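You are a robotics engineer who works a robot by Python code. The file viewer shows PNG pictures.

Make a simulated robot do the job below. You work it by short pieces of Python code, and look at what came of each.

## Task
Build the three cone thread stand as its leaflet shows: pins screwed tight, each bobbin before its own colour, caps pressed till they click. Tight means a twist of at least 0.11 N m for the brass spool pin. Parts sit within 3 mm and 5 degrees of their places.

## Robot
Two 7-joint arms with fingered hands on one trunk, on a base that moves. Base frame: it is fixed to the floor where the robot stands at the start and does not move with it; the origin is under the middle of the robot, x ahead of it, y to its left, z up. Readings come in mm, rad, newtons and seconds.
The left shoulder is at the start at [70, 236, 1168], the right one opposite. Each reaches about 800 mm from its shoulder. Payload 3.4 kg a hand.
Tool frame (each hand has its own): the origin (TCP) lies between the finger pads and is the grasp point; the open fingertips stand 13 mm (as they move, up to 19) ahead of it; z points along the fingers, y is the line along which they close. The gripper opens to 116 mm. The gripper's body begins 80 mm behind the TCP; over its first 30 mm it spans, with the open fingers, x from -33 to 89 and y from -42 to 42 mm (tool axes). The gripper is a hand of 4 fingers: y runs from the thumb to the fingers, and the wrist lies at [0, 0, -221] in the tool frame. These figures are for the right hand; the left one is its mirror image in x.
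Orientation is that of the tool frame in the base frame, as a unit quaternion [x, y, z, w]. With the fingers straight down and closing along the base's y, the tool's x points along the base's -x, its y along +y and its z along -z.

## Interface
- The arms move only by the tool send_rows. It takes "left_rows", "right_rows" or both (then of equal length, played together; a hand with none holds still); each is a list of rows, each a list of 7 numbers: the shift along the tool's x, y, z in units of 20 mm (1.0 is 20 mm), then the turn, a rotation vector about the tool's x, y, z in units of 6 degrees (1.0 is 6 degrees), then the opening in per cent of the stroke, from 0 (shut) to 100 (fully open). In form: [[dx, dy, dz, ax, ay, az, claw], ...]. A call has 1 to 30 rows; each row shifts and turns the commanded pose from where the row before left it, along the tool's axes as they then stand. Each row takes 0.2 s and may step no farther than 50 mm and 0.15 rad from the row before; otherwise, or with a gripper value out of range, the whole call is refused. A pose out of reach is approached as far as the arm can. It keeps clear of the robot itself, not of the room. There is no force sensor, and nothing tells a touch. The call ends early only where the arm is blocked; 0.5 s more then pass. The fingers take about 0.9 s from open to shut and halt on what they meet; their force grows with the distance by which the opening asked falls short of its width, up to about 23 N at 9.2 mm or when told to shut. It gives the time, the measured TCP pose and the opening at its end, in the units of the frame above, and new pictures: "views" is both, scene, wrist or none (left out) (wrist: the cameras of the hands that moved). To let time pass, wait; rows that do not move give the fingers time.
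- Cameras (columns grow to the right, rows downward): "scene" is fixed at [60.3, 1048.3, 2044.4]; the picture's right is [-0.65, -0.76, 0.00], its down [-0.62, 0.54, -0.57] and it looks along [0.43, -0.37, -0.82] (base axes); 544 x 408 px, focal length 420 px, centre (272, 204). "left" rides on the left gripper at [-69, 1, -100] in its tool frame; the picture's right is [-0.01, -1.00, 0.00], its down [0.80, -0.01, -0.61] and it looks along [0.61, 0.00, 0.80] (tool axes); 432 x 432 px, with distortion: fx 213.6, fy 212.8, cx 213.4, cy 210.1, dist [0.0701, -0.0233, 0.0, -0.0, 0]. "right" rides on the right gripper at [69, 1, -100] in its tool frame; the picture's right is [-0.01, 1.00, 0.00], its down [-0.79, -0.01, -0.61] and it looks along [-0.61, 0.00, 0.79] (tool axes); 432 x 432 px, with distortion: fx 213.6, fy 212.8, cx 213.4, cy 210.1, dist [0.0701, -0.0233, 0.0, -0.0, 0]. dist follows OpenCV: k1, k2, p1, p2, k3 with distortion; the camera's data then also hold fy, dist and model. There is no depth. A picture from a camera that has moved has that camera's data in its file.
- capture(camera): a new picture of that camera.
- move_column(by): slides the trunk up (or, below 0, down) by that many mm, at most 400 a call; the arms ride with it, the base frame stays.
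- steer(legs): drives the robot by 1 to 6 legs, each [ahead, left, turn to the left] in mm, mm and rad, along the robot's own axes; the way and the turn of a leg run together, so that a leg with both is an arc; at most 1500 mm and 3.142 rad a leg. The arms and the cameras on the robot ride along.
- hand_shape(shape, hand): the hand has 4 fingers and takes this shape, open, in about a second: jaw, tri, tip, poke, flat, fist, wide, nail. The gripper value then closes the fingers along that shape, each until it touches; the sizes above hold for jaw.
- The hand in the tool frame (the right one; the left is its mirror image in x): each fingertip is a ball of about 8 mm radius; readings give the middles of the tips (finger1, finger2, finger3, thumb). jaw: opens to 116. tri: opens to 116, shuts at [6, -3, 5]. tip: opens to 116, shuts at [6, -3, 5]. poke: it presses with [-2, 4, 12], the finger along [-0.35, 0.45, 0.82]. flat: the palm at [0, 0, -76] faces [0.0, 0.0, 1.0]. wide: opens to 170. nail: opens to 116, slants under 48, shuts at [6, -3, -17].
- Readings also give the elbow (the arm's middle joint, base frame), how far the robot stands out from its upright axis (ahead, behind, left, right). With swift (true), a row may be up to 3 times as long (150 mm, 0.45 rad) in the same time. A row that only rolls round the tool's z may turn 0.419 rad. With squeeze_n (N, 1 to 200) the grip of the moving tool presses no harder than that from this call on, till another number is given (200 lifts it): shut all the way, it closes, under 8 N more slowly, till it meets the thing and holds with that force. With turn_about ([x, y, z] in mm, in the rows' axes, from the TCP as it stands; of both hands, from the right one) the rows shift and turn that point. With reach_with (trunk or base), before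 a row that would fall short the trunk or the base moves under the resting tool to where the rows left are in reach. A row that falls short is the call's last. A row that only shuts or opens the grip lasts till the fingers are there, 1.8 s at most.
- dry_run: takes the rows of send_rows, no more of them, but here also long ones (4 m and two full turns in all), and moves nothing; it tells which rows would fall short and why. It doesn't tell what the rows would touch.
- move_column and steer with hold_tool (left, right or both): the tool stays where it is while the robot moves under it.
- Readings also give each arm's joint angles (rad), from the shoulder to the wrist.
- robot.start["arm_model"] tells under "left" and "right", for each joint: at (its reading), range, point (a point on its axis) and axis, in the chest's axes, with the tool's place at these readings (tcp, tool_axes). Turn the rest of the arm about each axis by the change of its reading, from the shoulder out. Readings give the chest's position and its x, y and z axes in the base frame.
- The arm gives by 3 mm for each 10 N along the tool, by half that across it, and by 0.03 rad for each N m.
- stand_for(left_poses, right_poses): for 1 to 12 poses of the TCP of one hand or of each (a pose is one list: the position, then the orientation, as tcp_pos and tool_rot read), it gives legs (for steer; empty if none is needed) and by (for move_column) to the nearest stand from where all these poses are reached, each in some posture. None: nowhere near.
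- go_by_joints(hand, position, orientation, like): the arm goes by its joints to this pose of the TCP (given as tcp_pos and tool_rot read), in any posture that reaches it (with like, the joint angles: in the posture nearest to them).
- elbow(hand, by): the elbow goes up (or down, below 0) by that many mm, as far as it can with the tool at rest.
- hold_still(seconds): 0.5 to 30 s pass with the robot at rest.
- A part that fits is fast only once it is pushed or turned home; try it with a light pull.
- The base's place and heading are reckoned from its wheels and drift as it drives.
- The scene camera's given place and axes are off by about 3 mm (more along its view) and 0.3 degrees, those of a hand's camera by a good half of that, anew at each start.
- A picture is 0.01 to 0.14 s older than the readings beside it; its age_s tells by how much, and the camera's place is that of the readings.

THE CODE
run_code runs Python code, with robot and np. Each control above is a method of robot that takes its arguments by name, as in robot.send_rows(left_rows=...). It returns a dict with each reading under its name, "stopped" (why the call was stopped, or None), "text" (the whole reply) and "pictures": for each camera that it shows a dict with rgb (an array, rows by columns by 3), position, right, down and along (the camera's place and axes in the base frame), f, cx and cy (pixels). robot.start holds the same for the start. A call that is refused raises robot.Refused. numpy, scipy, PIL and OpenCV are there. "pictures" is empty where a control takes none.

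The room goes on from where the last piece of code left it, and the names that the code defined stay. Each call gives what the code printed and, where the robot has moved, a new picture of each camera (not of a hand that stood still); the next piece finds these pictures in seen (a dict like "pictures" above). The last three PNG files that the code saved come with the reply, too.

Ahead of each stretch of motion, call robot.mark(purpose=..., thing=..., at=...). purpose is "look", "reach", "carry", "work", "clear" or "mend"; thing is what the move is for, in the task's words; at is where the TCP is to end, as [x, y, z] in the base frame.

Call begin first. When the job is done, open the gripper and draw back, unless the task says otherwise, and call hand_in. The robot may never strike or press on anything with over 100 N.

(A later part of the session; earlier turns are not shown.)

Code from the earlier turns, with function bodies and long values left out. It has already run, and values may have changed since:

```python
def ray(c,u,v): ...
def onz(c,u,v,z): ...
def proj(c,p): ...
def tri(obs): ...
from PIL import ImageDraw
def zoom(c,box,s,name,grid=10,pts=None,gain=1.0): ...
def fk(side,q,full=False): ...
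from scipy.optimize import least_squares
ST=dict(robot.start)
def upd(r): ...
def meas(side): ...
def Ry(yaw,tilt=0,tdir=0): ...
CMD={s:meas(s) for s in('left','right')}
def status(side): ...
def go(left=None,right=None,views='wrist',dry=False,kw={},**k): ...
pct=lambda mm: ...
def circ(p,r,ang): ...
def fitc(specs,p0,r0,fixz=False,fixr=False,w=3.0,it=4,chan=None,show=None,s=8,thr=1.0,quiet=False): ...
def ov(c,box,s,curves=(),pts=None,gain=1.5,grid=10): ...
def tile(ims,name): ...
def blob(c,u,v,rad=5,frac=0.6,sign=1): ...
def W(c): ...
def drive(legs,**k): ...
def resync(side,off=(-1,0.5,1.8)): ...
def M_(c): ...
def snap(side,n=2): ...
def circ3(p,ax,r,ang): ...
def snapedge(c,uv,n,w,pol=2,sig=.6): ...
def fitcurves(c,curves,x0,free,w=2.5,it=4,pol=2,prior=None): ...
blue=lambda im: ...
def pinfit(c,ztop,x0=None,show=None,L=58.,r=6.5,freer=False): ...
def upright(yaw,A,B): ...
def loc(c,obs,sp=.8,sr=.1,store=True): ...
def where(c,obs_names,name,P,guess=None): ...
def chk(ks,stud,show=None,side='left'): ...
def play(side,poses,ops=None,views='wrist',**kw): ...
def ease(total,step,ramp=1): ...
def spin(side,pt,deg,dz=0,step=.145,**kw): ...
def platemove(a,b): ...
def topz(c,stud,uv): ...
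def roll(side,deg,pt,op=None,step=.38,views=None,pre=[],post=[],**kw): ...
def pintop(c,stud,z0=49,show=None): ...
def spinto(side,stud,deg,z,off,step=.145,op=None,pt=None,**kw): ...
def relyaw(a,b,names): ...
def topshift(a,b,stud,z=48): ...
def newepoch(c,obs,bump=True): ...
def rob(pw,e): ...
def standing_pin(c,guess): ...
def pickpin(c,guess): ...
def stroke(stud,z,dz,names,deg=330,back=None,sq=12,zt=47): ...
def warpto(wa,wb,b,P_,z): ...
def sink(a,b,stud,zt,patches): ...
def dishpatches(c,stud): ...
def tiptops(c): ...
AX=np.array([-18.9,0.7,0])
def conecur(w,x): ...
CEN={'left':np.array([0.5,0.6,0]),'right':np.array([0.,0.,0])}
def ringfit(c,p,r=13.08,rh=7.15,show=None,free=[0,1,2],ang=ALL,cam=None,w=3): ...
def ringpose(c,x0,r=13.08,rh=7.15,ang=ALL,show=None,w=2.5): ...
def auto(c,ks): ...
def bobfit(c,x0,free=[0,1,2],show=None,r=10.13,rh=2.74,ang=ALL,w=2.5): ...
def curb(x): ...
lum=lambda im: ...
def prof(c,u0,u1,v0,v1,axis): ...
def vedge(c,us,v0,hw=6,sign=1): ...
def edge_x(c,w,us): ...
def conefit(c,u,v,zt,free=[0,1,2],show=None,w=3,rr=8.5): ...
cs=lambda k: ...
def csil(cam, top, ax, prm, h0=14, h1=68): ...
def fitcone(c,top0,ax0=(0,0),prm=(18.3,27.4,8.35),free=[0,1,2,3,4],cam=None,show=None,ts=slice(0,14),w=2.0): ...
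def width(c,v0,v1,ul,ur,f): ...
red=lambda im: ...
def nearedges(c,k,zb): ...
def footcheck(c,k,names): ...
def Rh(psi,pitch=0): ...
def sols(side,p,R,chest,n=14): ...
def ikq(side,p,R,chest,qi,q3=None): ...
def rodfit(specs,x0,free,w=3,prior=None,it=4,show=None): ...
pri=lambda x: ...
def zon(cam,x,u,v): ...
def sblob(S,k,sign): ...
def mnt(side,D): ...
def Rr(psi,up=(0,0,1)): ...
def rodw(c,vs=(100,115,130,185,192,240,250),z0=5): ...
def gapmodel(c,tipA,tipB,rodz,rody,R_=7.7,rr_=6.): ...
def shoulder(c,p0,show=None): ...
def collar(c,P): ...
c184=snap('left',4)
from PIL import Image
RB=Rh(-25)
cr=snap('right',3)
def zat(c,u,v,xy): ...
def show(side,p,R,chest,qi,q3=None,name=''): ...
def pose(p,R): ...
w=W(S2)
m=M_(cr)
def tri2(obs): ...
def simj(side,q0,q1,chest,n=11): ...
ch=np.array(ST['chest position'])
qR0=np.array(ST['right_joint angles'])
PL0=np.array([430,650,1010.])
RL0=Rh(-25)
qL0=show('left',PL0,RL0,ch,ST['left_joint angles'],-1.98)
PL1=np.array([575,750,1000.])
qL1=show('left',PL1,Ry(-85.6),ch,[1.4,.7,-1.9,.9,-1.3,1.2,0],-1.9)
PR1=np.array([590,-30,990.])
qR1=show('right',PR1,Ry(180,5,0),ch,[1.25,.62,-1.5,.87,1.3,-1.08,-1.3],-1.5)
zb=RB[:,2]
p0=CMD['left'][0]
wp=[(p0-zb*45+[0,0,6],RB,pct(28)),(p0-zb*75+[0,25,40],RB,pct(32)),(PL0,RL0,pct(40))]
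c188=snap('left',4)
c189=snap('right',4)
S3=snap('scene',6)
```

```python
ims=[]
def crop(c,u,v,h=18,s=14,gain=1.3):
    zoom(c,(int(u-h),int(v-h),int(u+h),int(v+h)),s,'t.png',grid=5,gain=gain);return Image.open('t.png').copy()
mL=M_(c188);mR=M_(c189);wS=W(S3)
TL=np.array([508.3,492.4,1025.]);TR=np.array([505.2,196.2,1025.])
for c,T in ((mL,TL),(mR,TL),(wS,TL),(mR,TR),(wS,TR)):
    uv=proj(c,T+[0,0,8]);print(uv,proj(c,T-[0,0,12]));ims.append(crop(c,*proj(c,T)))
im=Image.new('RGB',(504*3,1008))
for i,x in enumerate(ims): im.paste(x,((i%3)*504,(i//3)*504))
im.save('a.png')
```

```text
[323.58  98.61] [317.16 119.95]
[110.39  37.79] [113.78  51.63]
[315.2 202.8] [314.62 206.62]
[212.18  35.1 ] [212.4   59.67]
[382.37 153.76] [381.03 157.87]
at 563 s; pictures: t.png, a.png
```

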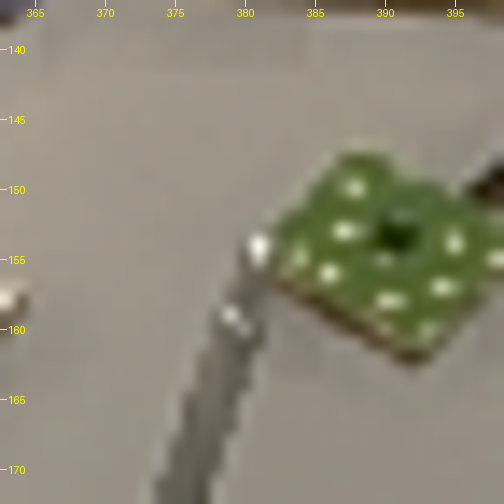

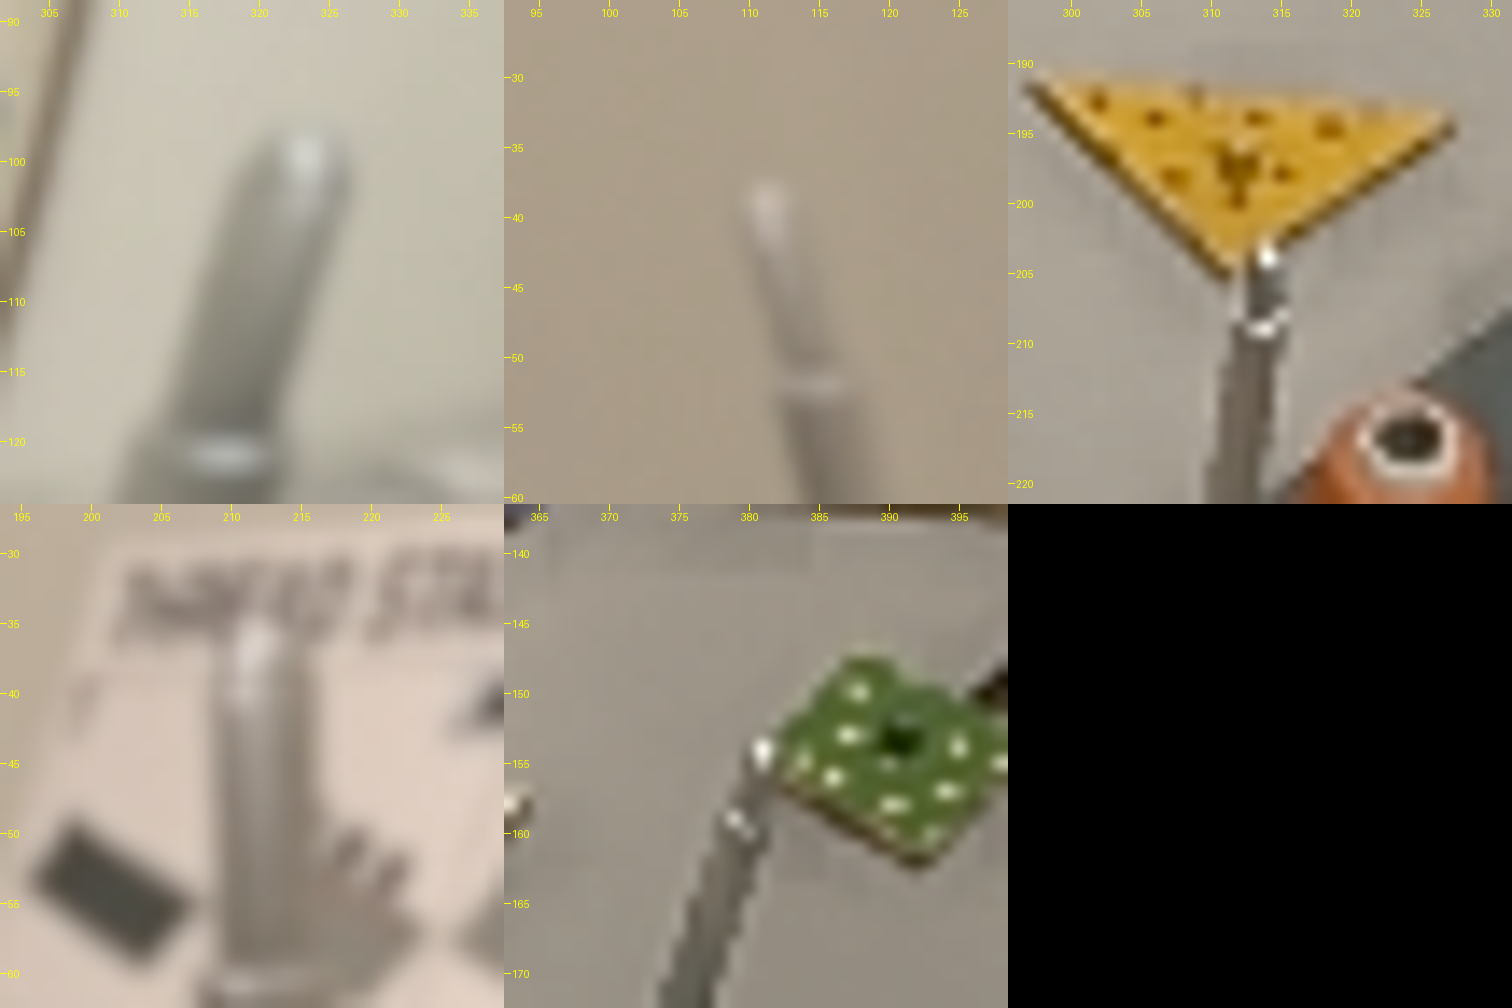

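```python
wS2=dict(wS);wS2['cx']=wS['cx']-0.8;wS2['cy']=wS['cy']+0.9
def masttop(sock,specs,show=None):
    pr=lambda x:np.r_[(x[0]-72*x[2]-sock[0])/.15,(x[1]-72*x[3]-sock[1])/.15]
    x=rodfit(specs,[sock[0],sock[1],0,0,6],[0,1,2,3,4],w=2.5,prior=pr,show=show)
    t=np.array([x[0]+125*x[2],x[1]+125*x[3],1025]);print('top',t);return t
sh=[]
TLm=masttop([508.4,492.0],[(c188,mL,np.linspace(975,1005,8),(0,1)),(c189,mR,np.linspace(960,1005,8),(0,1))],sh)
masttop([508.4,492.0],[(c188,mL,np.linspace(975,1005,8),(0,1)),(c189,mR,np.linspace(960,1005,8),(0,1)),(S3,wS2,np.linspace(930,1000,10),(0,1))])
TRm=masttop([505.2,196.2],[(c189,mR,np.linspace(880,950,10),(0,1)),(S3,wS2,np.linspace(900,1000,14),(0,1))],sh)
print(np.linalg.norm(TLm-TRm))
tile(sh,'a.png')
# bar hole spacing from the scene
hs=[blob(S3,u,v,3,.6,-1) if False else None for u,v in ()]
```

```text
rod [508.92 491.82] tilt [ 0.42 -0.14] r 5.64 rms 0.23
top [ 509.83  491.5  1025.  ]
rod [508.93 491.85] tilt [ 0.42 -0.12] r 5.66 rms 0.24
top [ 509.85  491.57 1025.  ]
rod [505.72 196.5 ] tilt [0.41 0.23] r 5.65 rms 0.16
top [ 506.63  197.01 1025.  ]
294.51301639090707
at 563 s; pictures: none, as the robot has not moved
```

```python
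RBAR=Ry(-85.6);RC1=Ry(180,5,0)
PL1=np.array([580,750,1010.]);PR1=np.array([600,-30,1005.])
ch=np.array(ST['chest position'])
qL1=show('left',PL1,RBAR,ch,[1.4,.7,-1.9,.9,-1.3,1.2,0],-1.9)
qR1=show('right',PR1,RC1,ch,[1.25,.62,-1.5,.87,1.3,-1.08,-1.3],-1.6)
robot.mark(purpose='reach',thing='guide bar',at=[float(x) for x in PL1])
r=upd(robot.go_by_joints(hand='left',position=[float(x) for x in PL1],orientation=pose(PL1,RBAR)[3:],like=[float(x) for x in qL1]));CMD['left']=(PL1,RBAR);print(r['stopped']);status('left')
robot.mark(purpose='reach',thing='cap',at=[float(x) for x in PR1])
r=upd(robot.go_by_joints(hand='right',position=[float(x) for x in PR1],orientation=pose(PR1,RC1)[3:],like=[float(x) for x in qR1]));CMD['right']=(PR1,RC1);print(r['stopped']);status('right');status('left')
print(ST['chest position'],ST['robot x, y, heading'])
```

```text
left q [1.74, 1.05, -1.9, 1.17, -1.42, 1.44, 0.17] err 0.0 sh [119.0, 524.0, 1249.0] elb [277.0, 748.0, 1267.0] d 514
 right q [1.54, 0.95, -1.6, 1.45, 1.52, -1.44, -1.06] err 0.0 sh [119.0, 52.0, 1248.0] elb [302.0, -153.0, 1242.0] d 470
None
left tcp [ 580.9  749.4 1010.5] meas-cmd [ 0.9 -0.6  0.5] rot err deg [-0.33, 0.15, 0.22] grip 38.0 q [1.71, 1.07, -1.84, 1.18, -1.44, 1.46, 0.18] elbow [276.1, 751.8, 1260.5]
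None
right tcp [ 600.6  -29.2 1005.3] meas-cmd [0.6 0.8 0.3] rot err deg [-0.12, 0.07, 0.11] grip 30.9 q [1.49, 0.96, -1.53, 1.47, 1.48, -1.47, -1.06] elbow [300.2, -152.8, 1233.4]
left tcp [ 581.   750.3 1009.1] meas-cmd [ 1.   0.3 -0.9] rot err deg [-0.33, 0.15, 0.06] grip 38.0 q [1.71, 1.08, -1.84, 1.19, -1.45, 1.46, 0.18] elbow [272.3, 754.1, 1264.7]
[53.3, 290.7, 1247.6] [50.5, 292.6, 0.001]
at 569 s; pictures: scene, right, left
```

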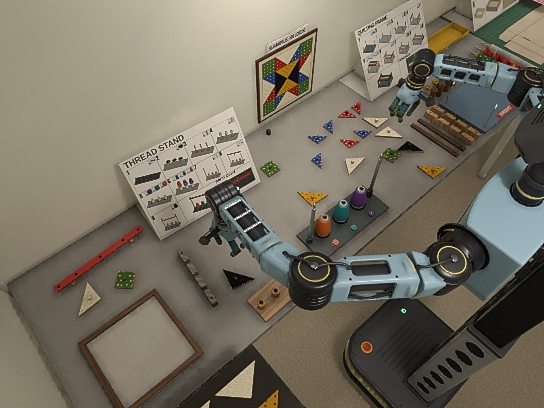

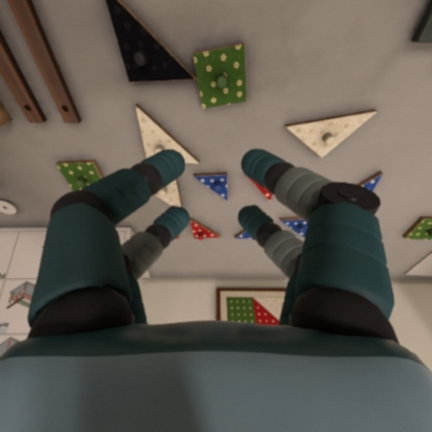

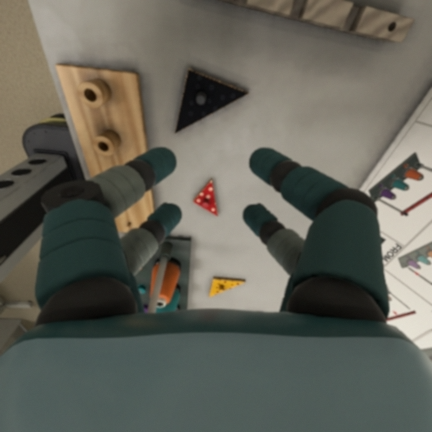

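```python
robot.mark(purpose='reach',thing='guide bar',at=[890.,1042.,1009.])
r=drive([[308.,292.,0.]])
c190=snap('left',3);c191=snap('right',3);S4=snap('scene',4)
print(ST['chest position'])
```

```text
base [352.2  574.1   -0.01] stopped None
left tcp [ 886.8 1033.  1008.6] meas-cmd [ 1.91  5.22 -1.4 ] rot err deg [-0.08, 0.08, 0.3] grip 38.0 q [1.71, 1.08, -1.84, 1.2, -1.45, 1.46, 0.18] elbow [578.2, 1039.5, 1264.7]
right tcp [ 903.1  252.6 1005.1] meas-cmd [3.67 4.94 0.1 ] rot err deg [-0.34, 0.19, 0.39] grip 30.9 q [1.49, 0.96, -1.53, 1.47, 1.48, -1.47, -1.06] elbow [600.0, 128.5, 1237.3]
[355.3, 575.8, 1248.2]
at 572 s; pictures: scene, right, left
```

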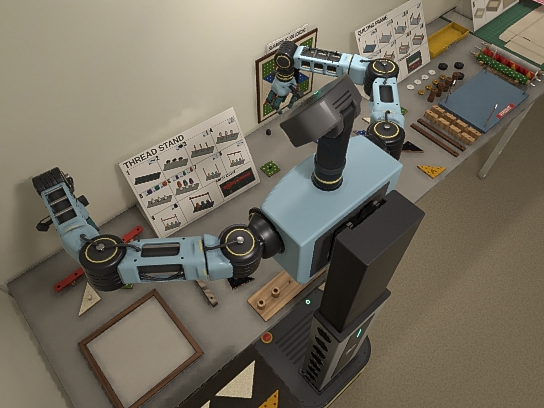

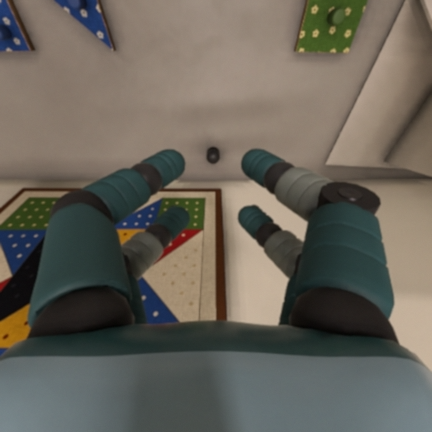

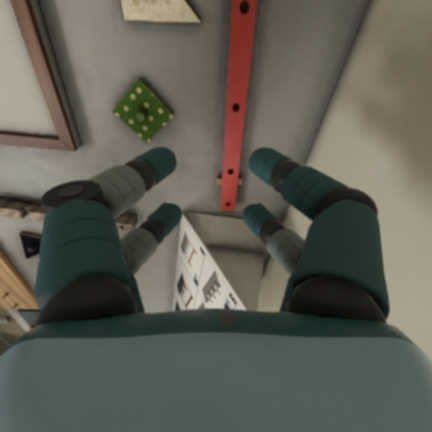

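```python
resync('left',(0,0,0));resync('right',(0,0,0))
def darkblob(c,u,v,rad=6,frac=.5):
    d=dict(c);g=c['rgb'][...,0:1].repeat(3,2);d['rgb']=g;return blob(d,u,v,rad,frac,-1)
m=M_(c190)
H=[darkblob(c190,*uv,rad=r_) for uv,r_ in (((244,8),8),((236,107),6),((230.5,171),5),((228,203),4))];print(H)
SP=np.array([-87.8,0,87.8,147.8])
def barfit(cam,H,S,x0,fixz=None):
    def P(x): a=np.radians(x[3]);return np.array([x[0],x[1],x[2] if fixz is None else fixz])+np.outer(S,[np.cos(a),np.sin(a),0])
    r=least_squares(lambda x:(proj(cam,P(x))-H).ravel(),x0);print('bar',r.x.round(2),'res',r.fun.round(2));return r.x
xb=barfit(m,np.array(H),SP,[911,1054,818,-85.6])
zoom(c190,(200,0,280,220),4.5,'a.png',gain=1.3)
m2=M_(c191);zoom(c191,(195,137,231,173),22,'b.png',gain=1.5,grid=5)
print(onz(m2,213,155,809))
```

```text
[(243.97614744702673, 6.479117503133832), (235.51232652389473, 107.06175934497729), (230.22544378698228, 171.27534516765283), (227.63144078825061, 203.61389477598073)]
bar [ 914.19 1041.8   820.57  -86.58] res [-0.01 -0.    0.03  0.    0.    0.03 -0.01 -0.03]
[979.54 251.31 809.  ]
at 572 s; pictures: a.png, b.png
```

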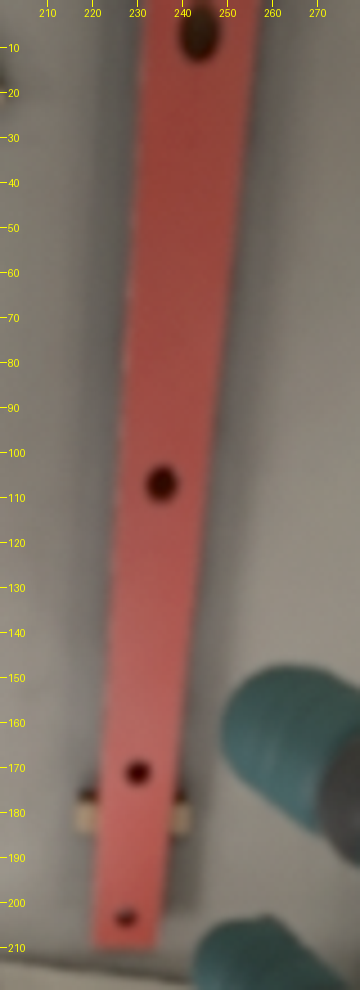

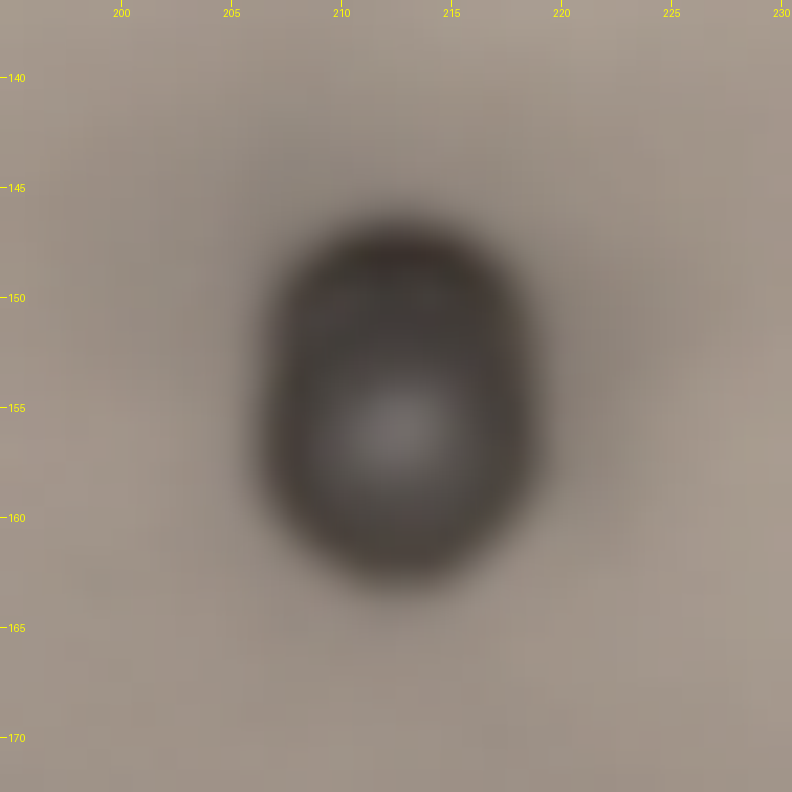

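```python
w4=M_(S4)
cpos=np.array(ST['chest position'])
im=Image.fromarray(S4['rgb']).crop((220,120,420,320)).resize((1000,1000),Image.BICUBIC);d=ImageDraw.Draw(im)
def dl(a,b,col):
    uv=(proj(w4,np.array([a,b],float))-[220,120]+.5)*5;d.line([tuple(uv[0]),tuple(uv[1])],fill=col)
o=cpos+[10,10,0]
for yy,col in ((170,(255,0,0)),):
    for x0,x1 in ((-30,120),):
        for z in (-130,90):
            dl(o+[x0,yy,z],o+[x1,yy,z],col);dl(o+[x1,yy,z],o+[x1,-yy,z],col)
        dl(o+[x0,yy,-130],o+[x0,yy,90],col);dl(o+[x1,yy,-130],o+[x1,yy,90],col)
im.save('a.png')
mm=M_(c184);B0=np.array([911+2,1054,820.6]);dirb=np.array([np.cos(np.radians(-85.6)),np.sin(np.radians(-85.6)),0]);nb=np.cross([0,0,1],dirb)
pts=[B0+s*dirb+t*nb+[0,0,z] for s in np.linspace(-160,160,9) for t,z in ((12,0),(-12,0),(-12,-10))]
zoom(c184,(75,112,205,152),9,'b.png',gain=1.2,pts=proj(mm,np.array(pts)))
for u in (120,150,170): prof(c184,u,u+4,122,142,'v')
print(proj(mm,np.array(pts)).round(1)[9:21].tolist())
```

```text
122:109 123:112 124:117 125:118 126:115 127:108 128:98 129:81 130:64 131:58 132:57 133:60 134:64 135:72 136:86 137:99 138:107 139:114 140:119 141:122
122:133 123:122 124:114 125:116 126:121 127:120 128:112 129:104 130:93 131:75 132:61 133:54 134:51 135:58 136:68 137:78 138:90 139:102 140:111 141:119
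122:137 123:132 124:124 125:110 126:106 127:111 128:112 129:101 130:86 131:84 132:78 133:68 134:64 135:60 136:59 137:64 138:75 139:86 140:98 141:108
[[125.0, 126.4], [121.4, 128.9], [122.4, 132.7], [138.9, 127.1], [135.7, 129.7], [136.5, 133.4], [152.8, 127.8], [150.0, 130.4], [150.7, 134.1], [166.7, 128.4], [164.4, 131.1], [164.9, 134.8]]
at 572 s; pictures: a.png, b.png
```

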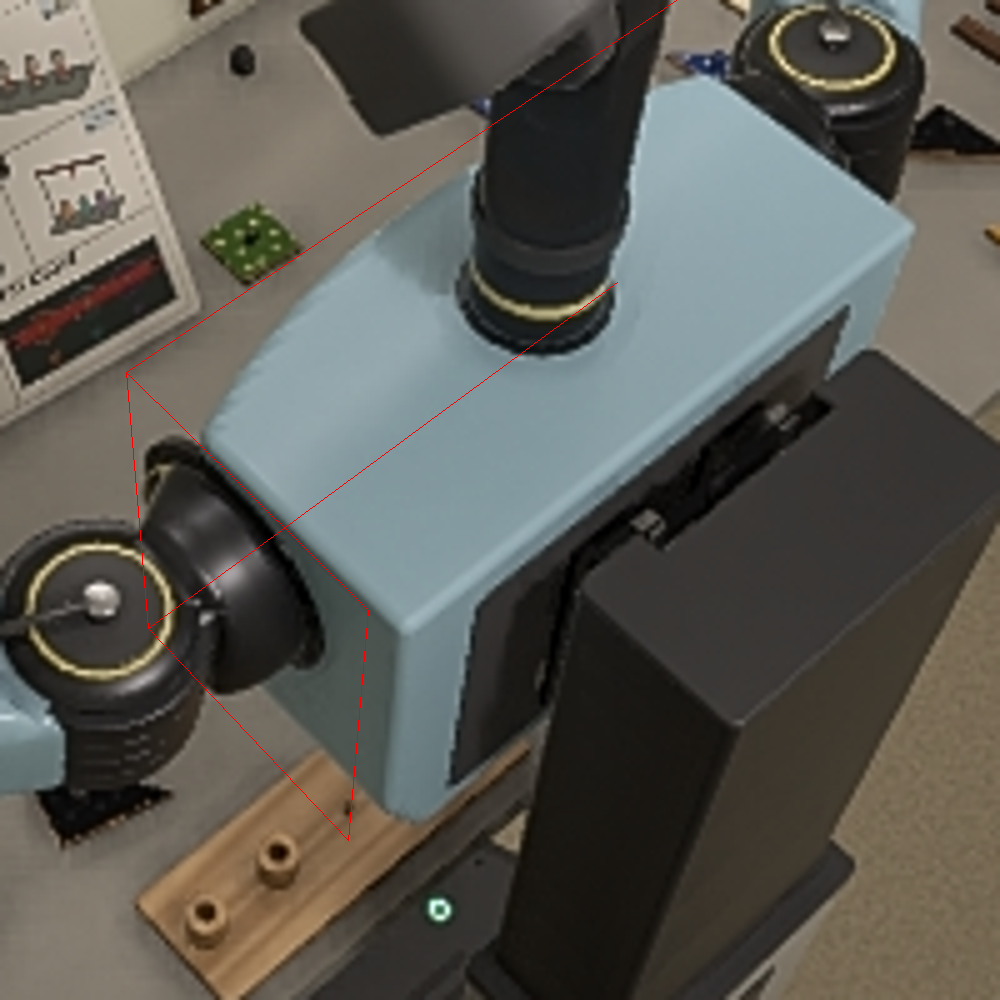

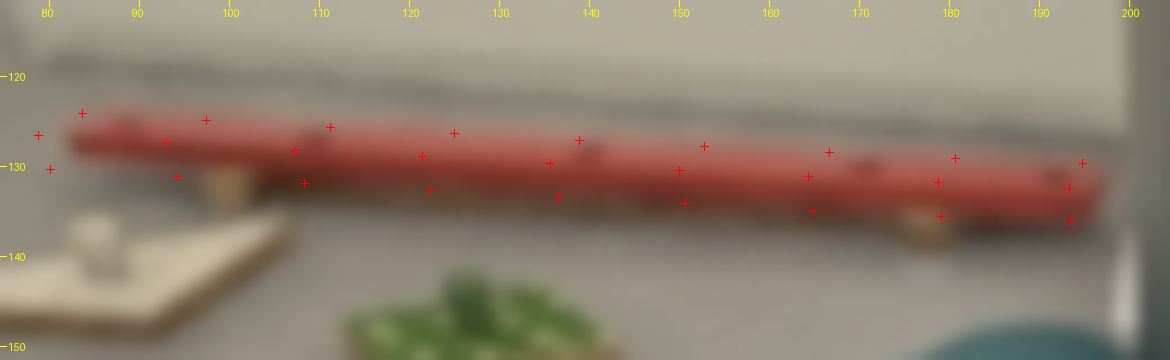

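```python
print(CEN,AX)
RBAR=Ry(-86.58);RC1=Ry(180)
gL=np.array([914.2,1041.8,821.3])-RBAR@np.array([0,.7,0]);gR=np.array([979.5,251.3,815.3])-RC1@np.array([-19,.7,0])
robot.mark(purpose='reach',thing='guide bar',at=[float(x) for x in gL])
r=upd(robot.move_column(by=-80.));print(r['stopped'],ST['chest position'])
for s in CMD: CMD[s]=(CMD[s][0]-[0,0,80],CMD[s][1]);status(s)
wl=[(gL+[-3,0,45],RBAR,pct(44)),(gL+[0,0,24],RBAR,pct(44))];wr=[(gR+[-12,0,55],Ry(180,1,0),pct(34)),(gR+[0,0,30],RC1,pct(34))]
r=go(left=wl+[(gL-[0,0,2],RBAR,pct(44))],right=wr+[(gR-[0,0,2],RC1,pct(34))],dry=True,v=20)
```

```text
{'left': array([0.5, 0.6, 0. ]), 'right': array([0. , 0.3, 0. ])} [-18.9   0.7   0. ]
None [354.8, 575.2, 1172.0]
left tcp [ 885.7 1032.7  929.6] meas-cmd [-1.1 -0.3  1. ] rot err deg [-0.16, -0.01, 0.0] grip 38.0 q [1.69, 1.08, -1.81, 1.2, -1.47, 1.46, 0.18] elbow [577.2, 1036.7, 1183.9]
right tcp [901.1 254.1 924.9] meas-cmd [-2.   1.5 -0.2] rot err deg [-0.11, -0.04, 0.01] grip 30.9 q [1.47, 0.95, -1.5, 1.47, 1.47, -1.48, -1.06] elbow [598.5, 132.5, 1157.6]
9 rows
every row is in reach
left fingertips at the last pose, as now bent (base frame): [[885.0, 1058.0, 815.0], [886.0, 1020.0, 815.0], [941.0, 1024.0, 815.0], [940.0, 1062.0, 815.0]]
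right fingertips at the last pose, as now bent (base frame): [[939.0, 273.0, 808.0], [977.0, 273.0, 808.0], [977.0, 227.0, 809.0], [939.0, 228.0, 809.0]]
at 574 s; pictures: scene, right, left
```

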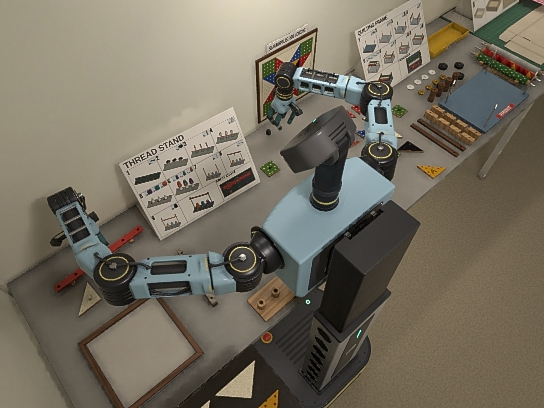

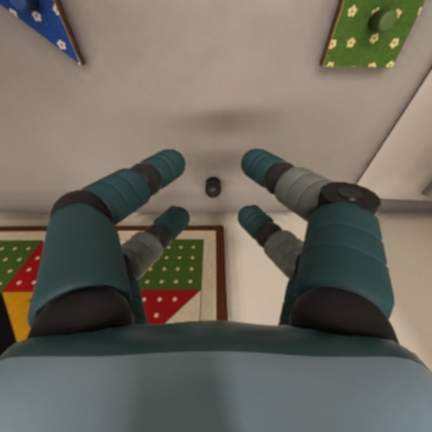

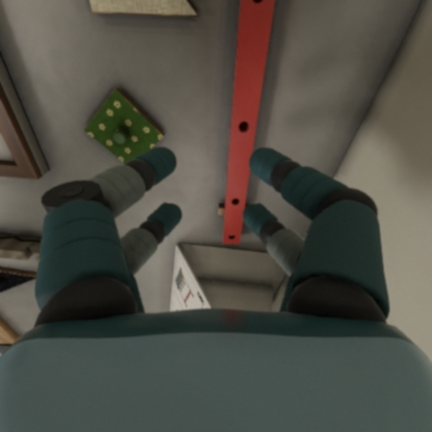

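```python
c192=snap('right',3);m3=M_(c192)
prof(c192,205,220,205,232,'v')
print('wall',onz(m3,213,212.5,800.5),'corner',tri([(M_(c191),221,188),(m3,222,226)]))
print('cap',tri([(M_(c191),212.7,155),(m3,213,187)]))
def capfit(specs,x0,free=(0,1,2,3),z0=800.5,show=None,w=2.5):
    "cap: cylinder radius r from z0 to shoulder, dome on top; x=[x,y,r,h]"
    x=np.array(x0,float);ims=[]
    for c,cam in specs:
        uv=proj(cam,np.array([x[0],x[1],z0+8]));h=int(16*213/np.linalg.norm(cam['position']-[x[0],x[1],z0]))+3
        ims.append(ov(c,(int(uv[0])-h,int(uv[1])-h,int(uv[0])+h,int(uv[1])+h),300/h,[proj(cam,circ([x[0],x[1],z],x[2],np.arange(0,361,10))) for z in (z0,z0+x[3])],np.zeros((0,2))))
    tile(ims,show)
capfit([(c191,M_(c191)),(c192,m3)],[979.5,251.3,8.5,14],show='a.png')
```

```text
205:108 206:105 207:104 208:101 209:98 210:95 211:90 212:84 213:83 214:86 215:90 216:92 217:93 218:95 219:98 220:100 221:100 222:97 223:98 224:91 225:65 226:40 227:34 228:35 229:45 230:72 231:98
wall [1030.11  251.81  800.5 ] corner (array([1020.48,  263.21,  835.78]), [0.0, 0.0])
cap (array([979.49, 251.64, 809.08]), [0.8, 0.8])
at 574 s; pictures: a.png
```

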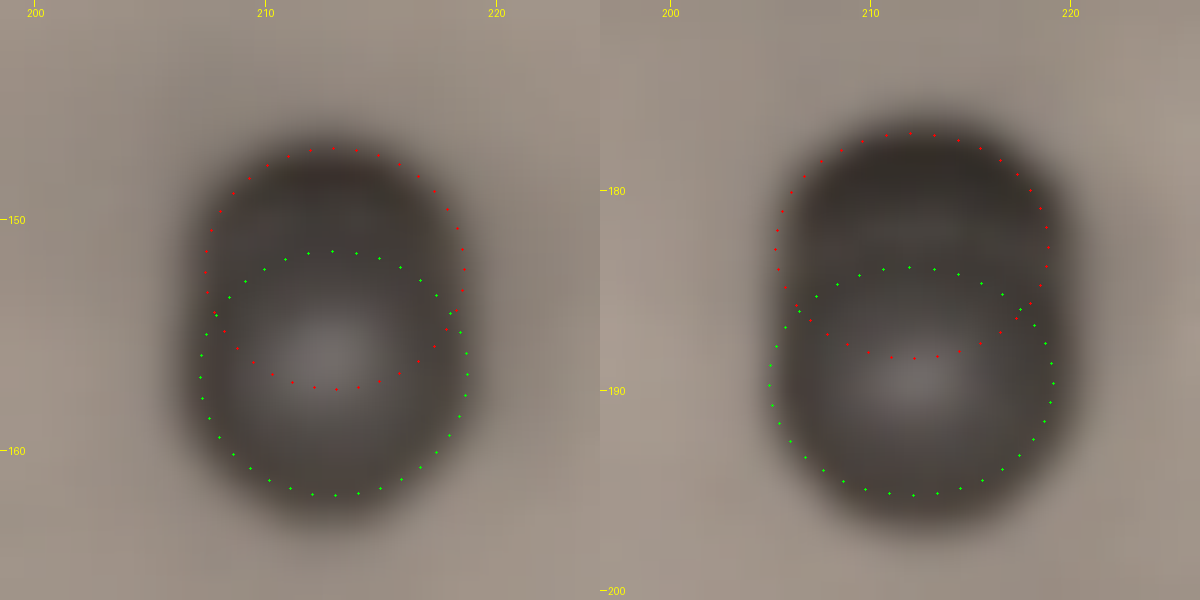

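```python
S5=snap('scene',4);w5=M_(S5);w5['cx']-=.8;w5['cy']+=.9
# epoch offset: present frame vs scene frame
print(onz(w5,267.8,131.5,809))
off=onz(w5,267.8,131.5,809)-np.array([979.5,251.4,809])
p,R=meas('right');p=p+off
cs=[proj(w5,circ(p+[0,0,z],r_,np.arange(0,361,6))) for z,r_ in ((221,50),(120,49),(170,40))]
a=ov(S5,(255,25,335,125),9,cs,np.zeros((0,2)))
p,R=meas('left');p=p+off
cs=[proj(w5,circ(p+[0,0,z],r_,np.arange(0,361,6))) for z,r_ in ((221,50),(120,49),(170,40))]
b=ov(S5,(35,175,115,275),9,cs,np.zeros((0,2)))
tile([a,b],'a.png')
```

```text
[988.99 263.16 809.  ]
at 574 s; pictures: a.png
```

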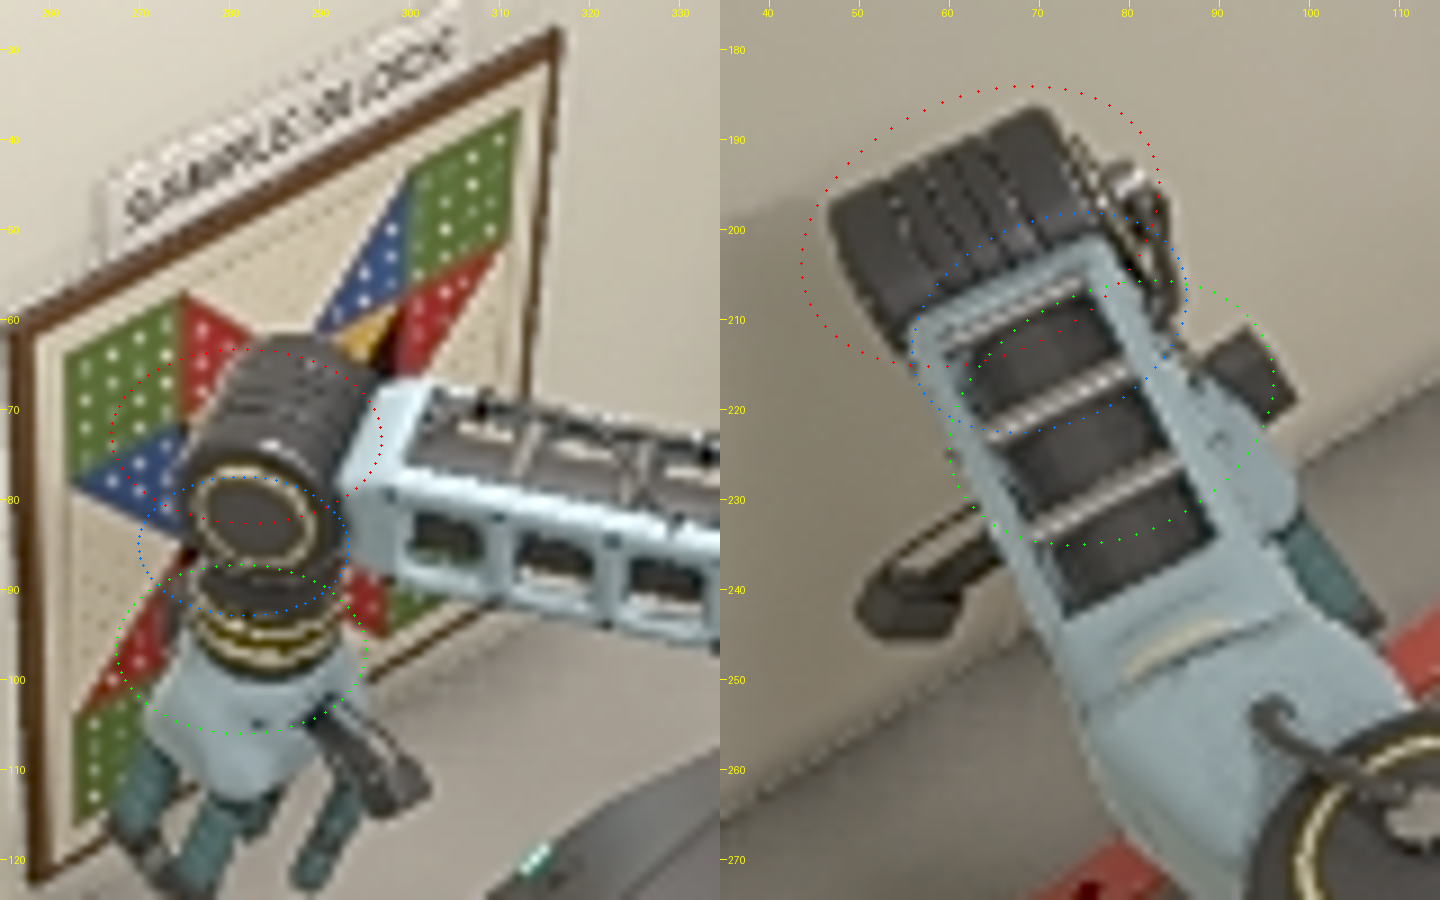

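```python
RC1=Ry(180,2,0)
gR=np.array([979.6,251.5,811.3])-RC1@np.array([-19,.3,4.7]);print(gR,gL)
wl=[(gL+[-3,0,50],RBAR,pct(42)),(gL+[0,0,20],RBAR,pct(42))];wr=[(gR+[-10,0,60],RC1,pct(32)),(gR+[0,0,24],RC1,pct(32))]
r=go(left=wl,right=wr,v=20)
c193=snap('left',3);c194=snap('right',3)
m=M_(c193);P=np.array([xb[0],xb[1],xb[2]])+np.outer([0,87.8,147.8],[np.cos(np.radians(xb[3])),np.sin(np.radians(xb[3])),0]);uv=proj(m,P);print(uv)
zoom(c193,(150,0,280,320),3,'a.png',gain=1.3,pts=uv)
capfit([(c194,M_(c194))],[979.6,251.5,9,14],show='b.png')
```

```text
[960.45 251.2  815.33] [ 914.9  1041.84  821.3 ]
left tcp [ 912.1 1039.8  843.4] meas-cmd [-2.8  -2.04  2.1 ] rot err deg [0.08, 0.08, -0.02] grip 39.6 q [1.47, 0.89, -1.81, 0.88, -1.42, 1.29, 0.04] elbow [617.0, 1003.9, 1147.7]
right tcp [958.5 250.5 839.2] meas-cmd [-1.95 -0.7  -0.13] rot err deg [-0.11, 0.05, -0.12] grip 30.2 q [1.34, 0.62, -1.51, 0.88, 1.46, -1.36, -1.31] elbow [652.2, 199.9, 1116.4]
[[214.72 174.31]
 [213.6  261.16]
 [213.14 298.08]]
at 577 s; pictures: scene, right, left, a.png, b.png
```

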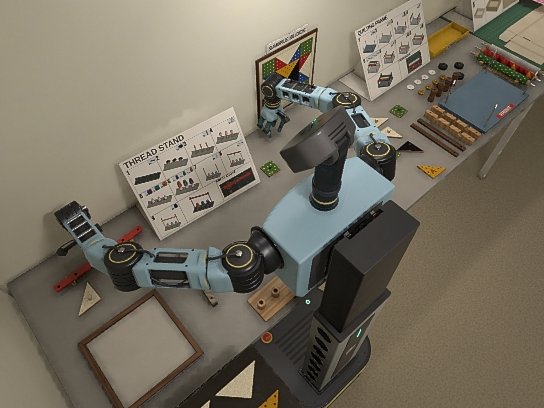

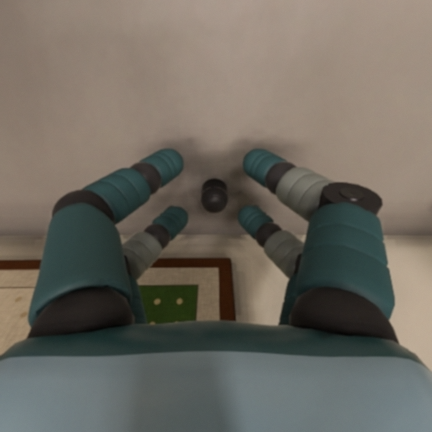

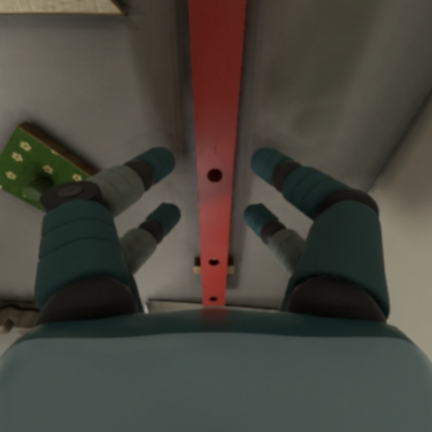

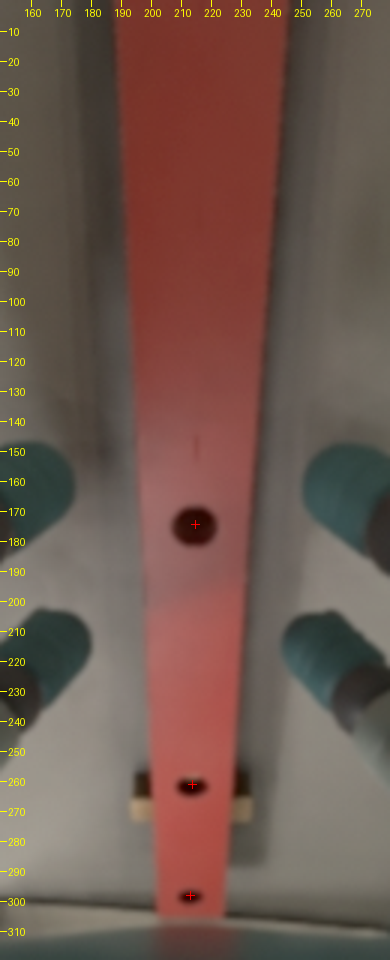

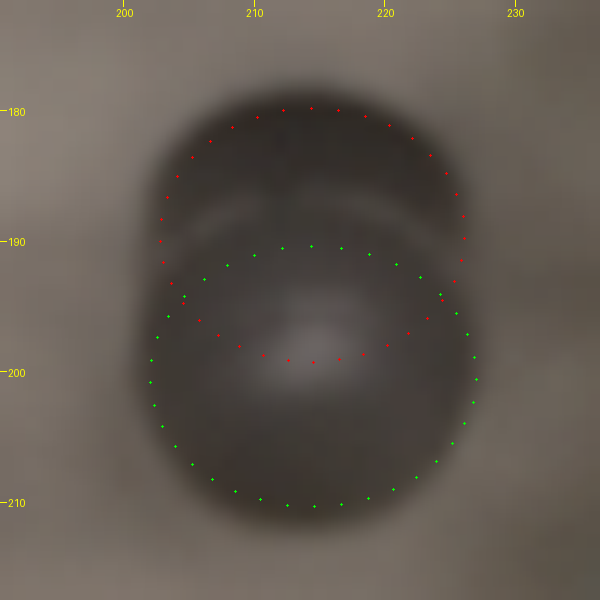

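```python
c194=snap('right',8);m4=M_(c194)
def big(c,box,s,lo,hi):
    a=np.clip((c['rgb'].astype(float)-lo)/(hi-lo),0,1)*255;d=dict(c);d['rgb']=a.astype(np.uint8);zoom(d,box,s,'t.png',grid=5);return Image.open('t.png').copy()
a=big(c194,(194,172,234,218),16,20,110);b=big(c192,(199,171,227,203),23,20,130);c_=big(c189,(316,126,334,144),36,10,200);d_=big(c188,(237,131,255,149),36,10,200)
im=Image.new('RGB',(1300,1400));im.paste(a,(0,0));im.paste(b,(650,0));im.paste(c_,(0,745));im.paste(d_,(650,745));im.save('a.png')
prof(c194,212,217,172,218,'v');prof(c194,196,233,186,190,'u');prof(c194,196,233,198,202,'u')
```

```text
172:81 173:79 174:77 175:74 176:72 177:66 178:49 179:27 180:17 181:17 182:18 183:19 184:20 185:22 186:25 187:27 188:26 189:27 190:28 191:30 192:31 193:34 194:40 195:45 196:46 197:53 198:58 199:58 200:53 201:45 202:36 203:31 204:29 205:28 206:27 207:26 208:25 209:25 210:24 211:28 212:42 213:59 214:69 215:71 216:72 217:73
196:79 197:77 198:76 199:74 200:71 201:61 202:44 203:31 204:28 205:28 206:29 207:30 208:30 209:29 210:28 211:26 212:24 213:25 214:27 215:27 216:28 217:29 218:29 219:30 220:29 221:28 222:27 223:26 224:25 225:27 226:35 227:46 228:52 229:53 230:53 231:53 232:53
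196:69 197:66 198:64 199:62 200:55 201:41 202:30 203:27 204:27 205:27 206:28 207:30 208:32 209:35 210:39 211:44 212:50 213:54 214:56 215:55 216:52 217:48 218:42 219:38 220:34 221:32 222:30 223:29 224:27 225:27 226:30 227:40 228:50 229:55 230:57 231:57 232:58
at 577 s; pictures: t.png, a.png
```

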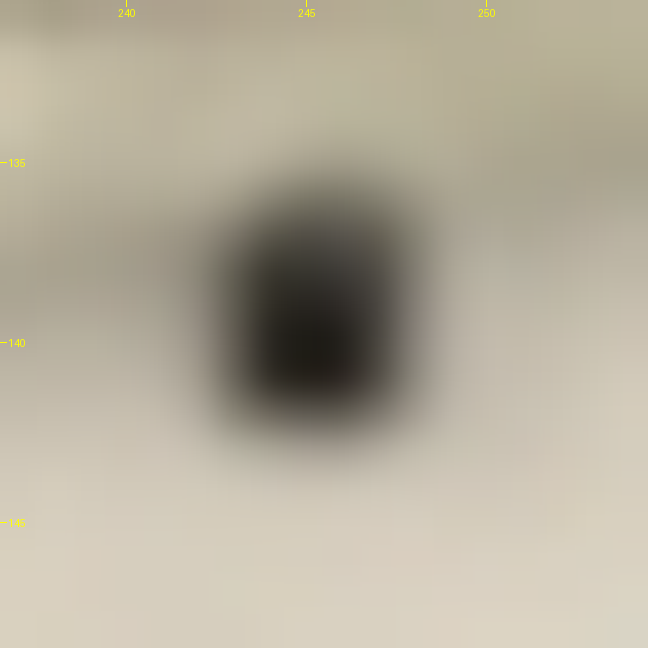

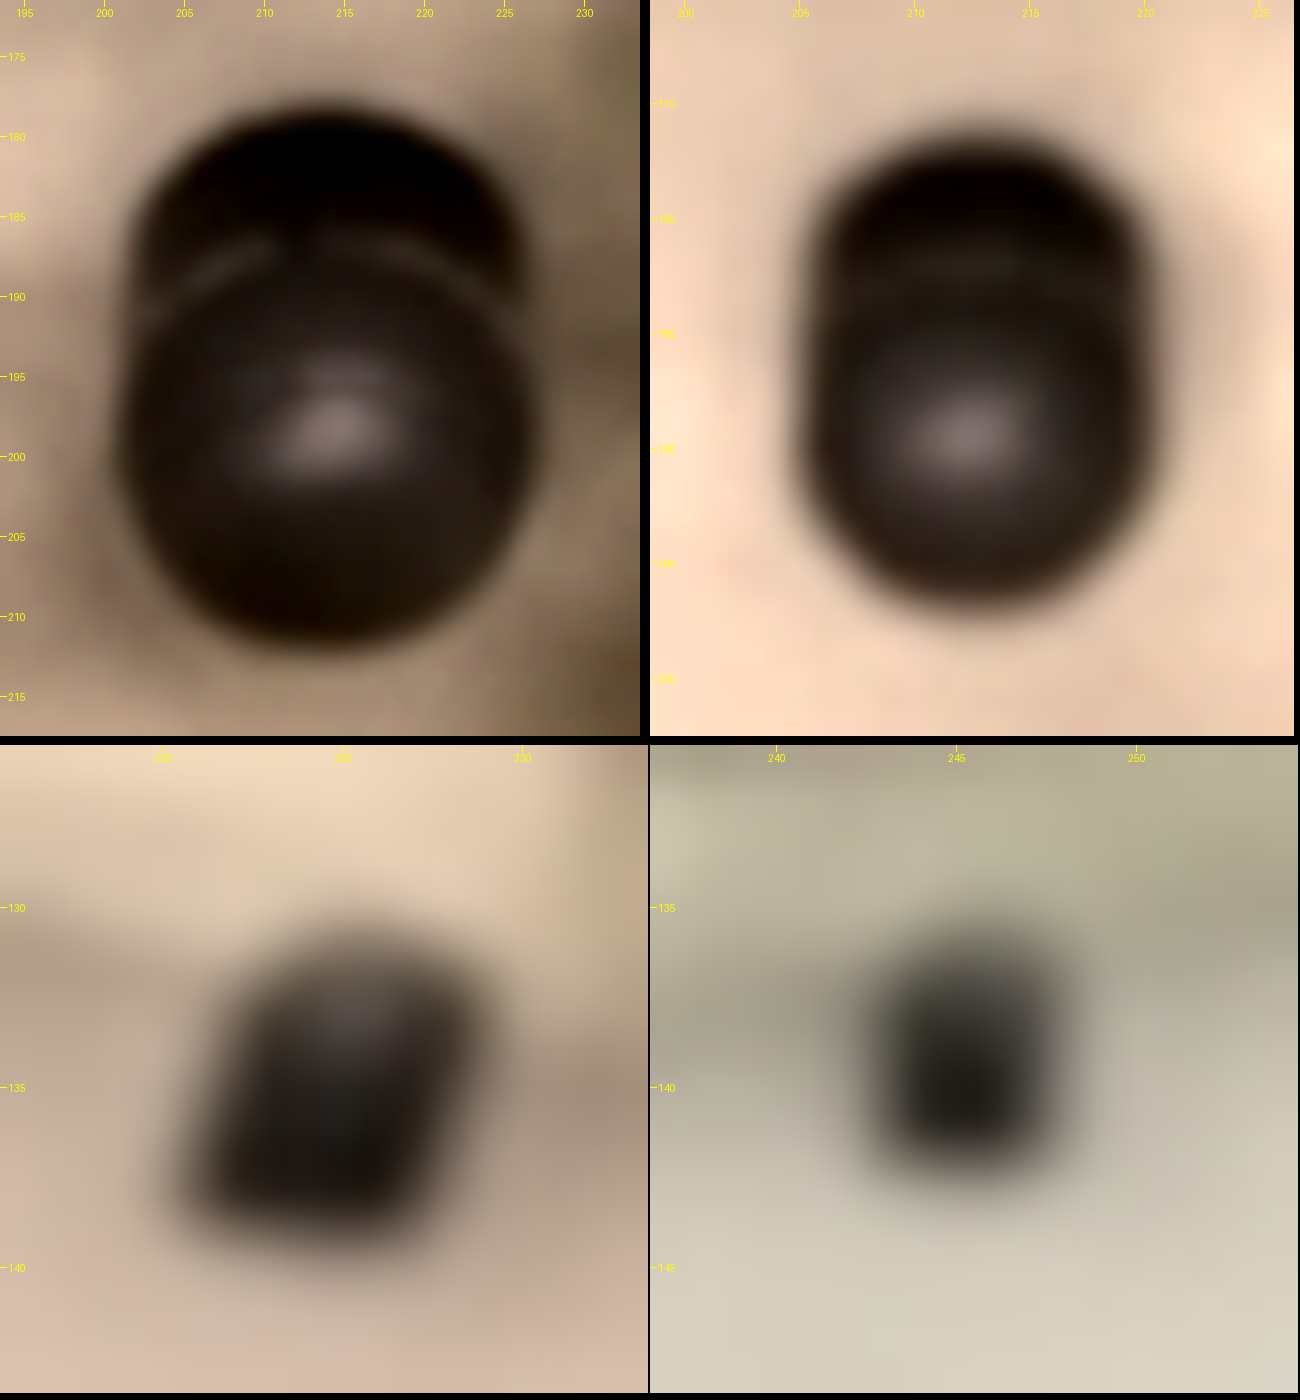

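```python
for c in (c191,c192,c194):
    mm=M_(c)
    x=fitc([(mm,180+np.arange(-80,81,8),1)],[979,251.4,800.5],9.3,fixz=True,w=3)
    y=fitc([(mm,180+np.arange(-80,81,8),1)],[979,251.4,800.5],9.3,fixz=True,fixr=True,w=3)
capw=y[:3];print('tool',c194['R'].T@(capw-c194['tcp']))
m=M_(c193)
H=np.array([darkblob(c193,*q,rad=r_) for q,r_ in zip(uv,(11,8,6))]);print(H)
xb2=barfit(m,H,np.array([0,87.8,147.8]),xb)
xb3=barfit(m,H,np.array([0,87.8,147.8]),xb,fixz=820.6)
for v in (20,60,100,140,200,240,280):
    e=proj(m,np.array([0,0,0.]));o_=onz(m,214,v,820.6)
    pr_=sorted([proj(m,o_+[s,0,0])[0] for s in (-12,12)])
    a,b,wd=width(c193,v-3,v+3,*pr_,lambda im:im[...,1]*1.0);A=onz(m,a,v,820.6);B=onz(m,b,v,820.6);print(v,((A+B)/2).round(2),round(np.linalg.norm(A-B),2))
```

```text
circle [979.75, 250.76, 800.5, 9.41] rms px 0.07 n 21
circle [979.62, 250.74, 800.5, 9.3] rms px 0.05 n 21
circle [979.4, 252.12, 800.5, 9.37] rms px 0.06 n 21
circle [979.31, 252.13, 800.5, 9.3] rms px 0.06 n 21
circle [978.87, 251.11, 800.5, 9.65] rms px 0.04 n 21
circle [978.45, 251.1, 800.5, 9.3] rms px 0.17 n 21
tool [-18.62   0.7   39.46]
[[214.54 175.04]
 [213.44 261.94]
 [212.96 298.62]]
bar [ 914.09 1041.53  821.12  -86.61] res [ 0.    0.02 -0.01 -0.1   0.01  0.08]
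bar [ 914.12 1041.13  820.57  -86.61] res [ 0.    0.2  -0.01 -0.26  0.01 -0.17]
20 [ 909.59 1115.56  820.6 ] 24.08
60 [ 910.72 1101.86  820.6 ] 23.6
100 [ 911.65 1085.15  820.6 ] 23.61
140 [ 912.45 1064.24  820.6 ] 23.9
200 [ 914.85 1021.3   820.6 ] 24.24
240 [917.83 981.04 820.6 ] 23.72
280 [921.51 926.11 820.6 ] 23.32
at 577 s; pictures: none, as the robot has not moved
```

```python
RC1=Ry(180,1,0)
gR=np.array([978.8,251.1,810.6])-RC1@np.array([-19,.3,4.7]);gL=np.array([914.1,1041.4,821.3])-RBAR@np.array([0,.6,0])
cL=CMD['left'][0]+gL-c193['tcp'];cR=CMD['right'][0]+gR-c194['tcp'];print(gL,gR)
r=go(left=[(cL+[0,0,8],RBAR,pct(36)),(cL,RBAR,pct(34))],right=[(cR+[0,0,8],RC1,pct(30)),(cR,RC1,pct(28))],v=10)
c195=snap('left',3);c196=snap('right',4)
m=M_(c195);P=np.array([xb2[0],xb2[1],xb2[2]])+np.outer([0,87.8],[np.cos(np.radians(xb[3])),np.sin(np.radians(xb[3])),0]);uv=proj(m,P)
H=np.array([darkblob(c195,*q,rad=r_) for q,r_ in zip(uv,(12,9))]);x=barfit(m,H,np.array([0,87.8]),xb2);print('bar in tool',c195['R'].T@(x[:3]-c195['tcp']))
mm=M_(c196);x=fitc([(mm,180+np.arange(-70,71,7),1)],[978.8,251.1,800.5],9.6,fixz=True,w=3);print('cap foot in tool',c196['R'].T@(x[:3]-c196['tcp']))
print(ST['right_fingertips'],ST['left_fingertips'])
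zoom(c196,(165,140,265,250),8,'a.png',gain=1.5)
```

```text
[ 914.7  1041.44  821.3 ] [959.72 250.8  814.97]
left tcp [ 914.8 1042.8  820.2] meas-cmd [-2.   -0.22  0.44] rot err deg [0.0, 0.0, -0.02] grip 33.3 q [1.42, 0.85, -1.8, 0.79, -1.4, 1.25, -0.0] elbow [624.2, 998.0, 1132.2]
right tcp [959.3 251.8 814.5] meas-cmd [-2.33  0.32 -0.48] rot err deg [-0.11, 0.08, -0.12] grip 29.4 q [1.3, 0.56, -1.51, 0.78, 1.46, -1.33, -1.35] elbow [656.7, 213.0, 1106.9]
bar [ 914.53 1041.96  819.88  -86.75] res [-0. -0. -0.  0.]
bar in tool [1.21 0.72 0.51]
circle [977.89, 251.18, 800.5, 9.63] rms px 0.06 n 21
cap foot in tool [-18.82   0.41  14.55]
[[18.9, 22.4, 4.9], [-19.0, 22.5, 5.0], [-18.6, -21.6, 3.8], [19.4, -22.0, 4.5]] [[-19.2, 25.1, 5.2], [19.7, 25.2, 3.7], [19.2, -23.3, 4.1], [-19.4, -26.5, 4.6]]
at 578 s; pictures: scene, right, left, a.png
```

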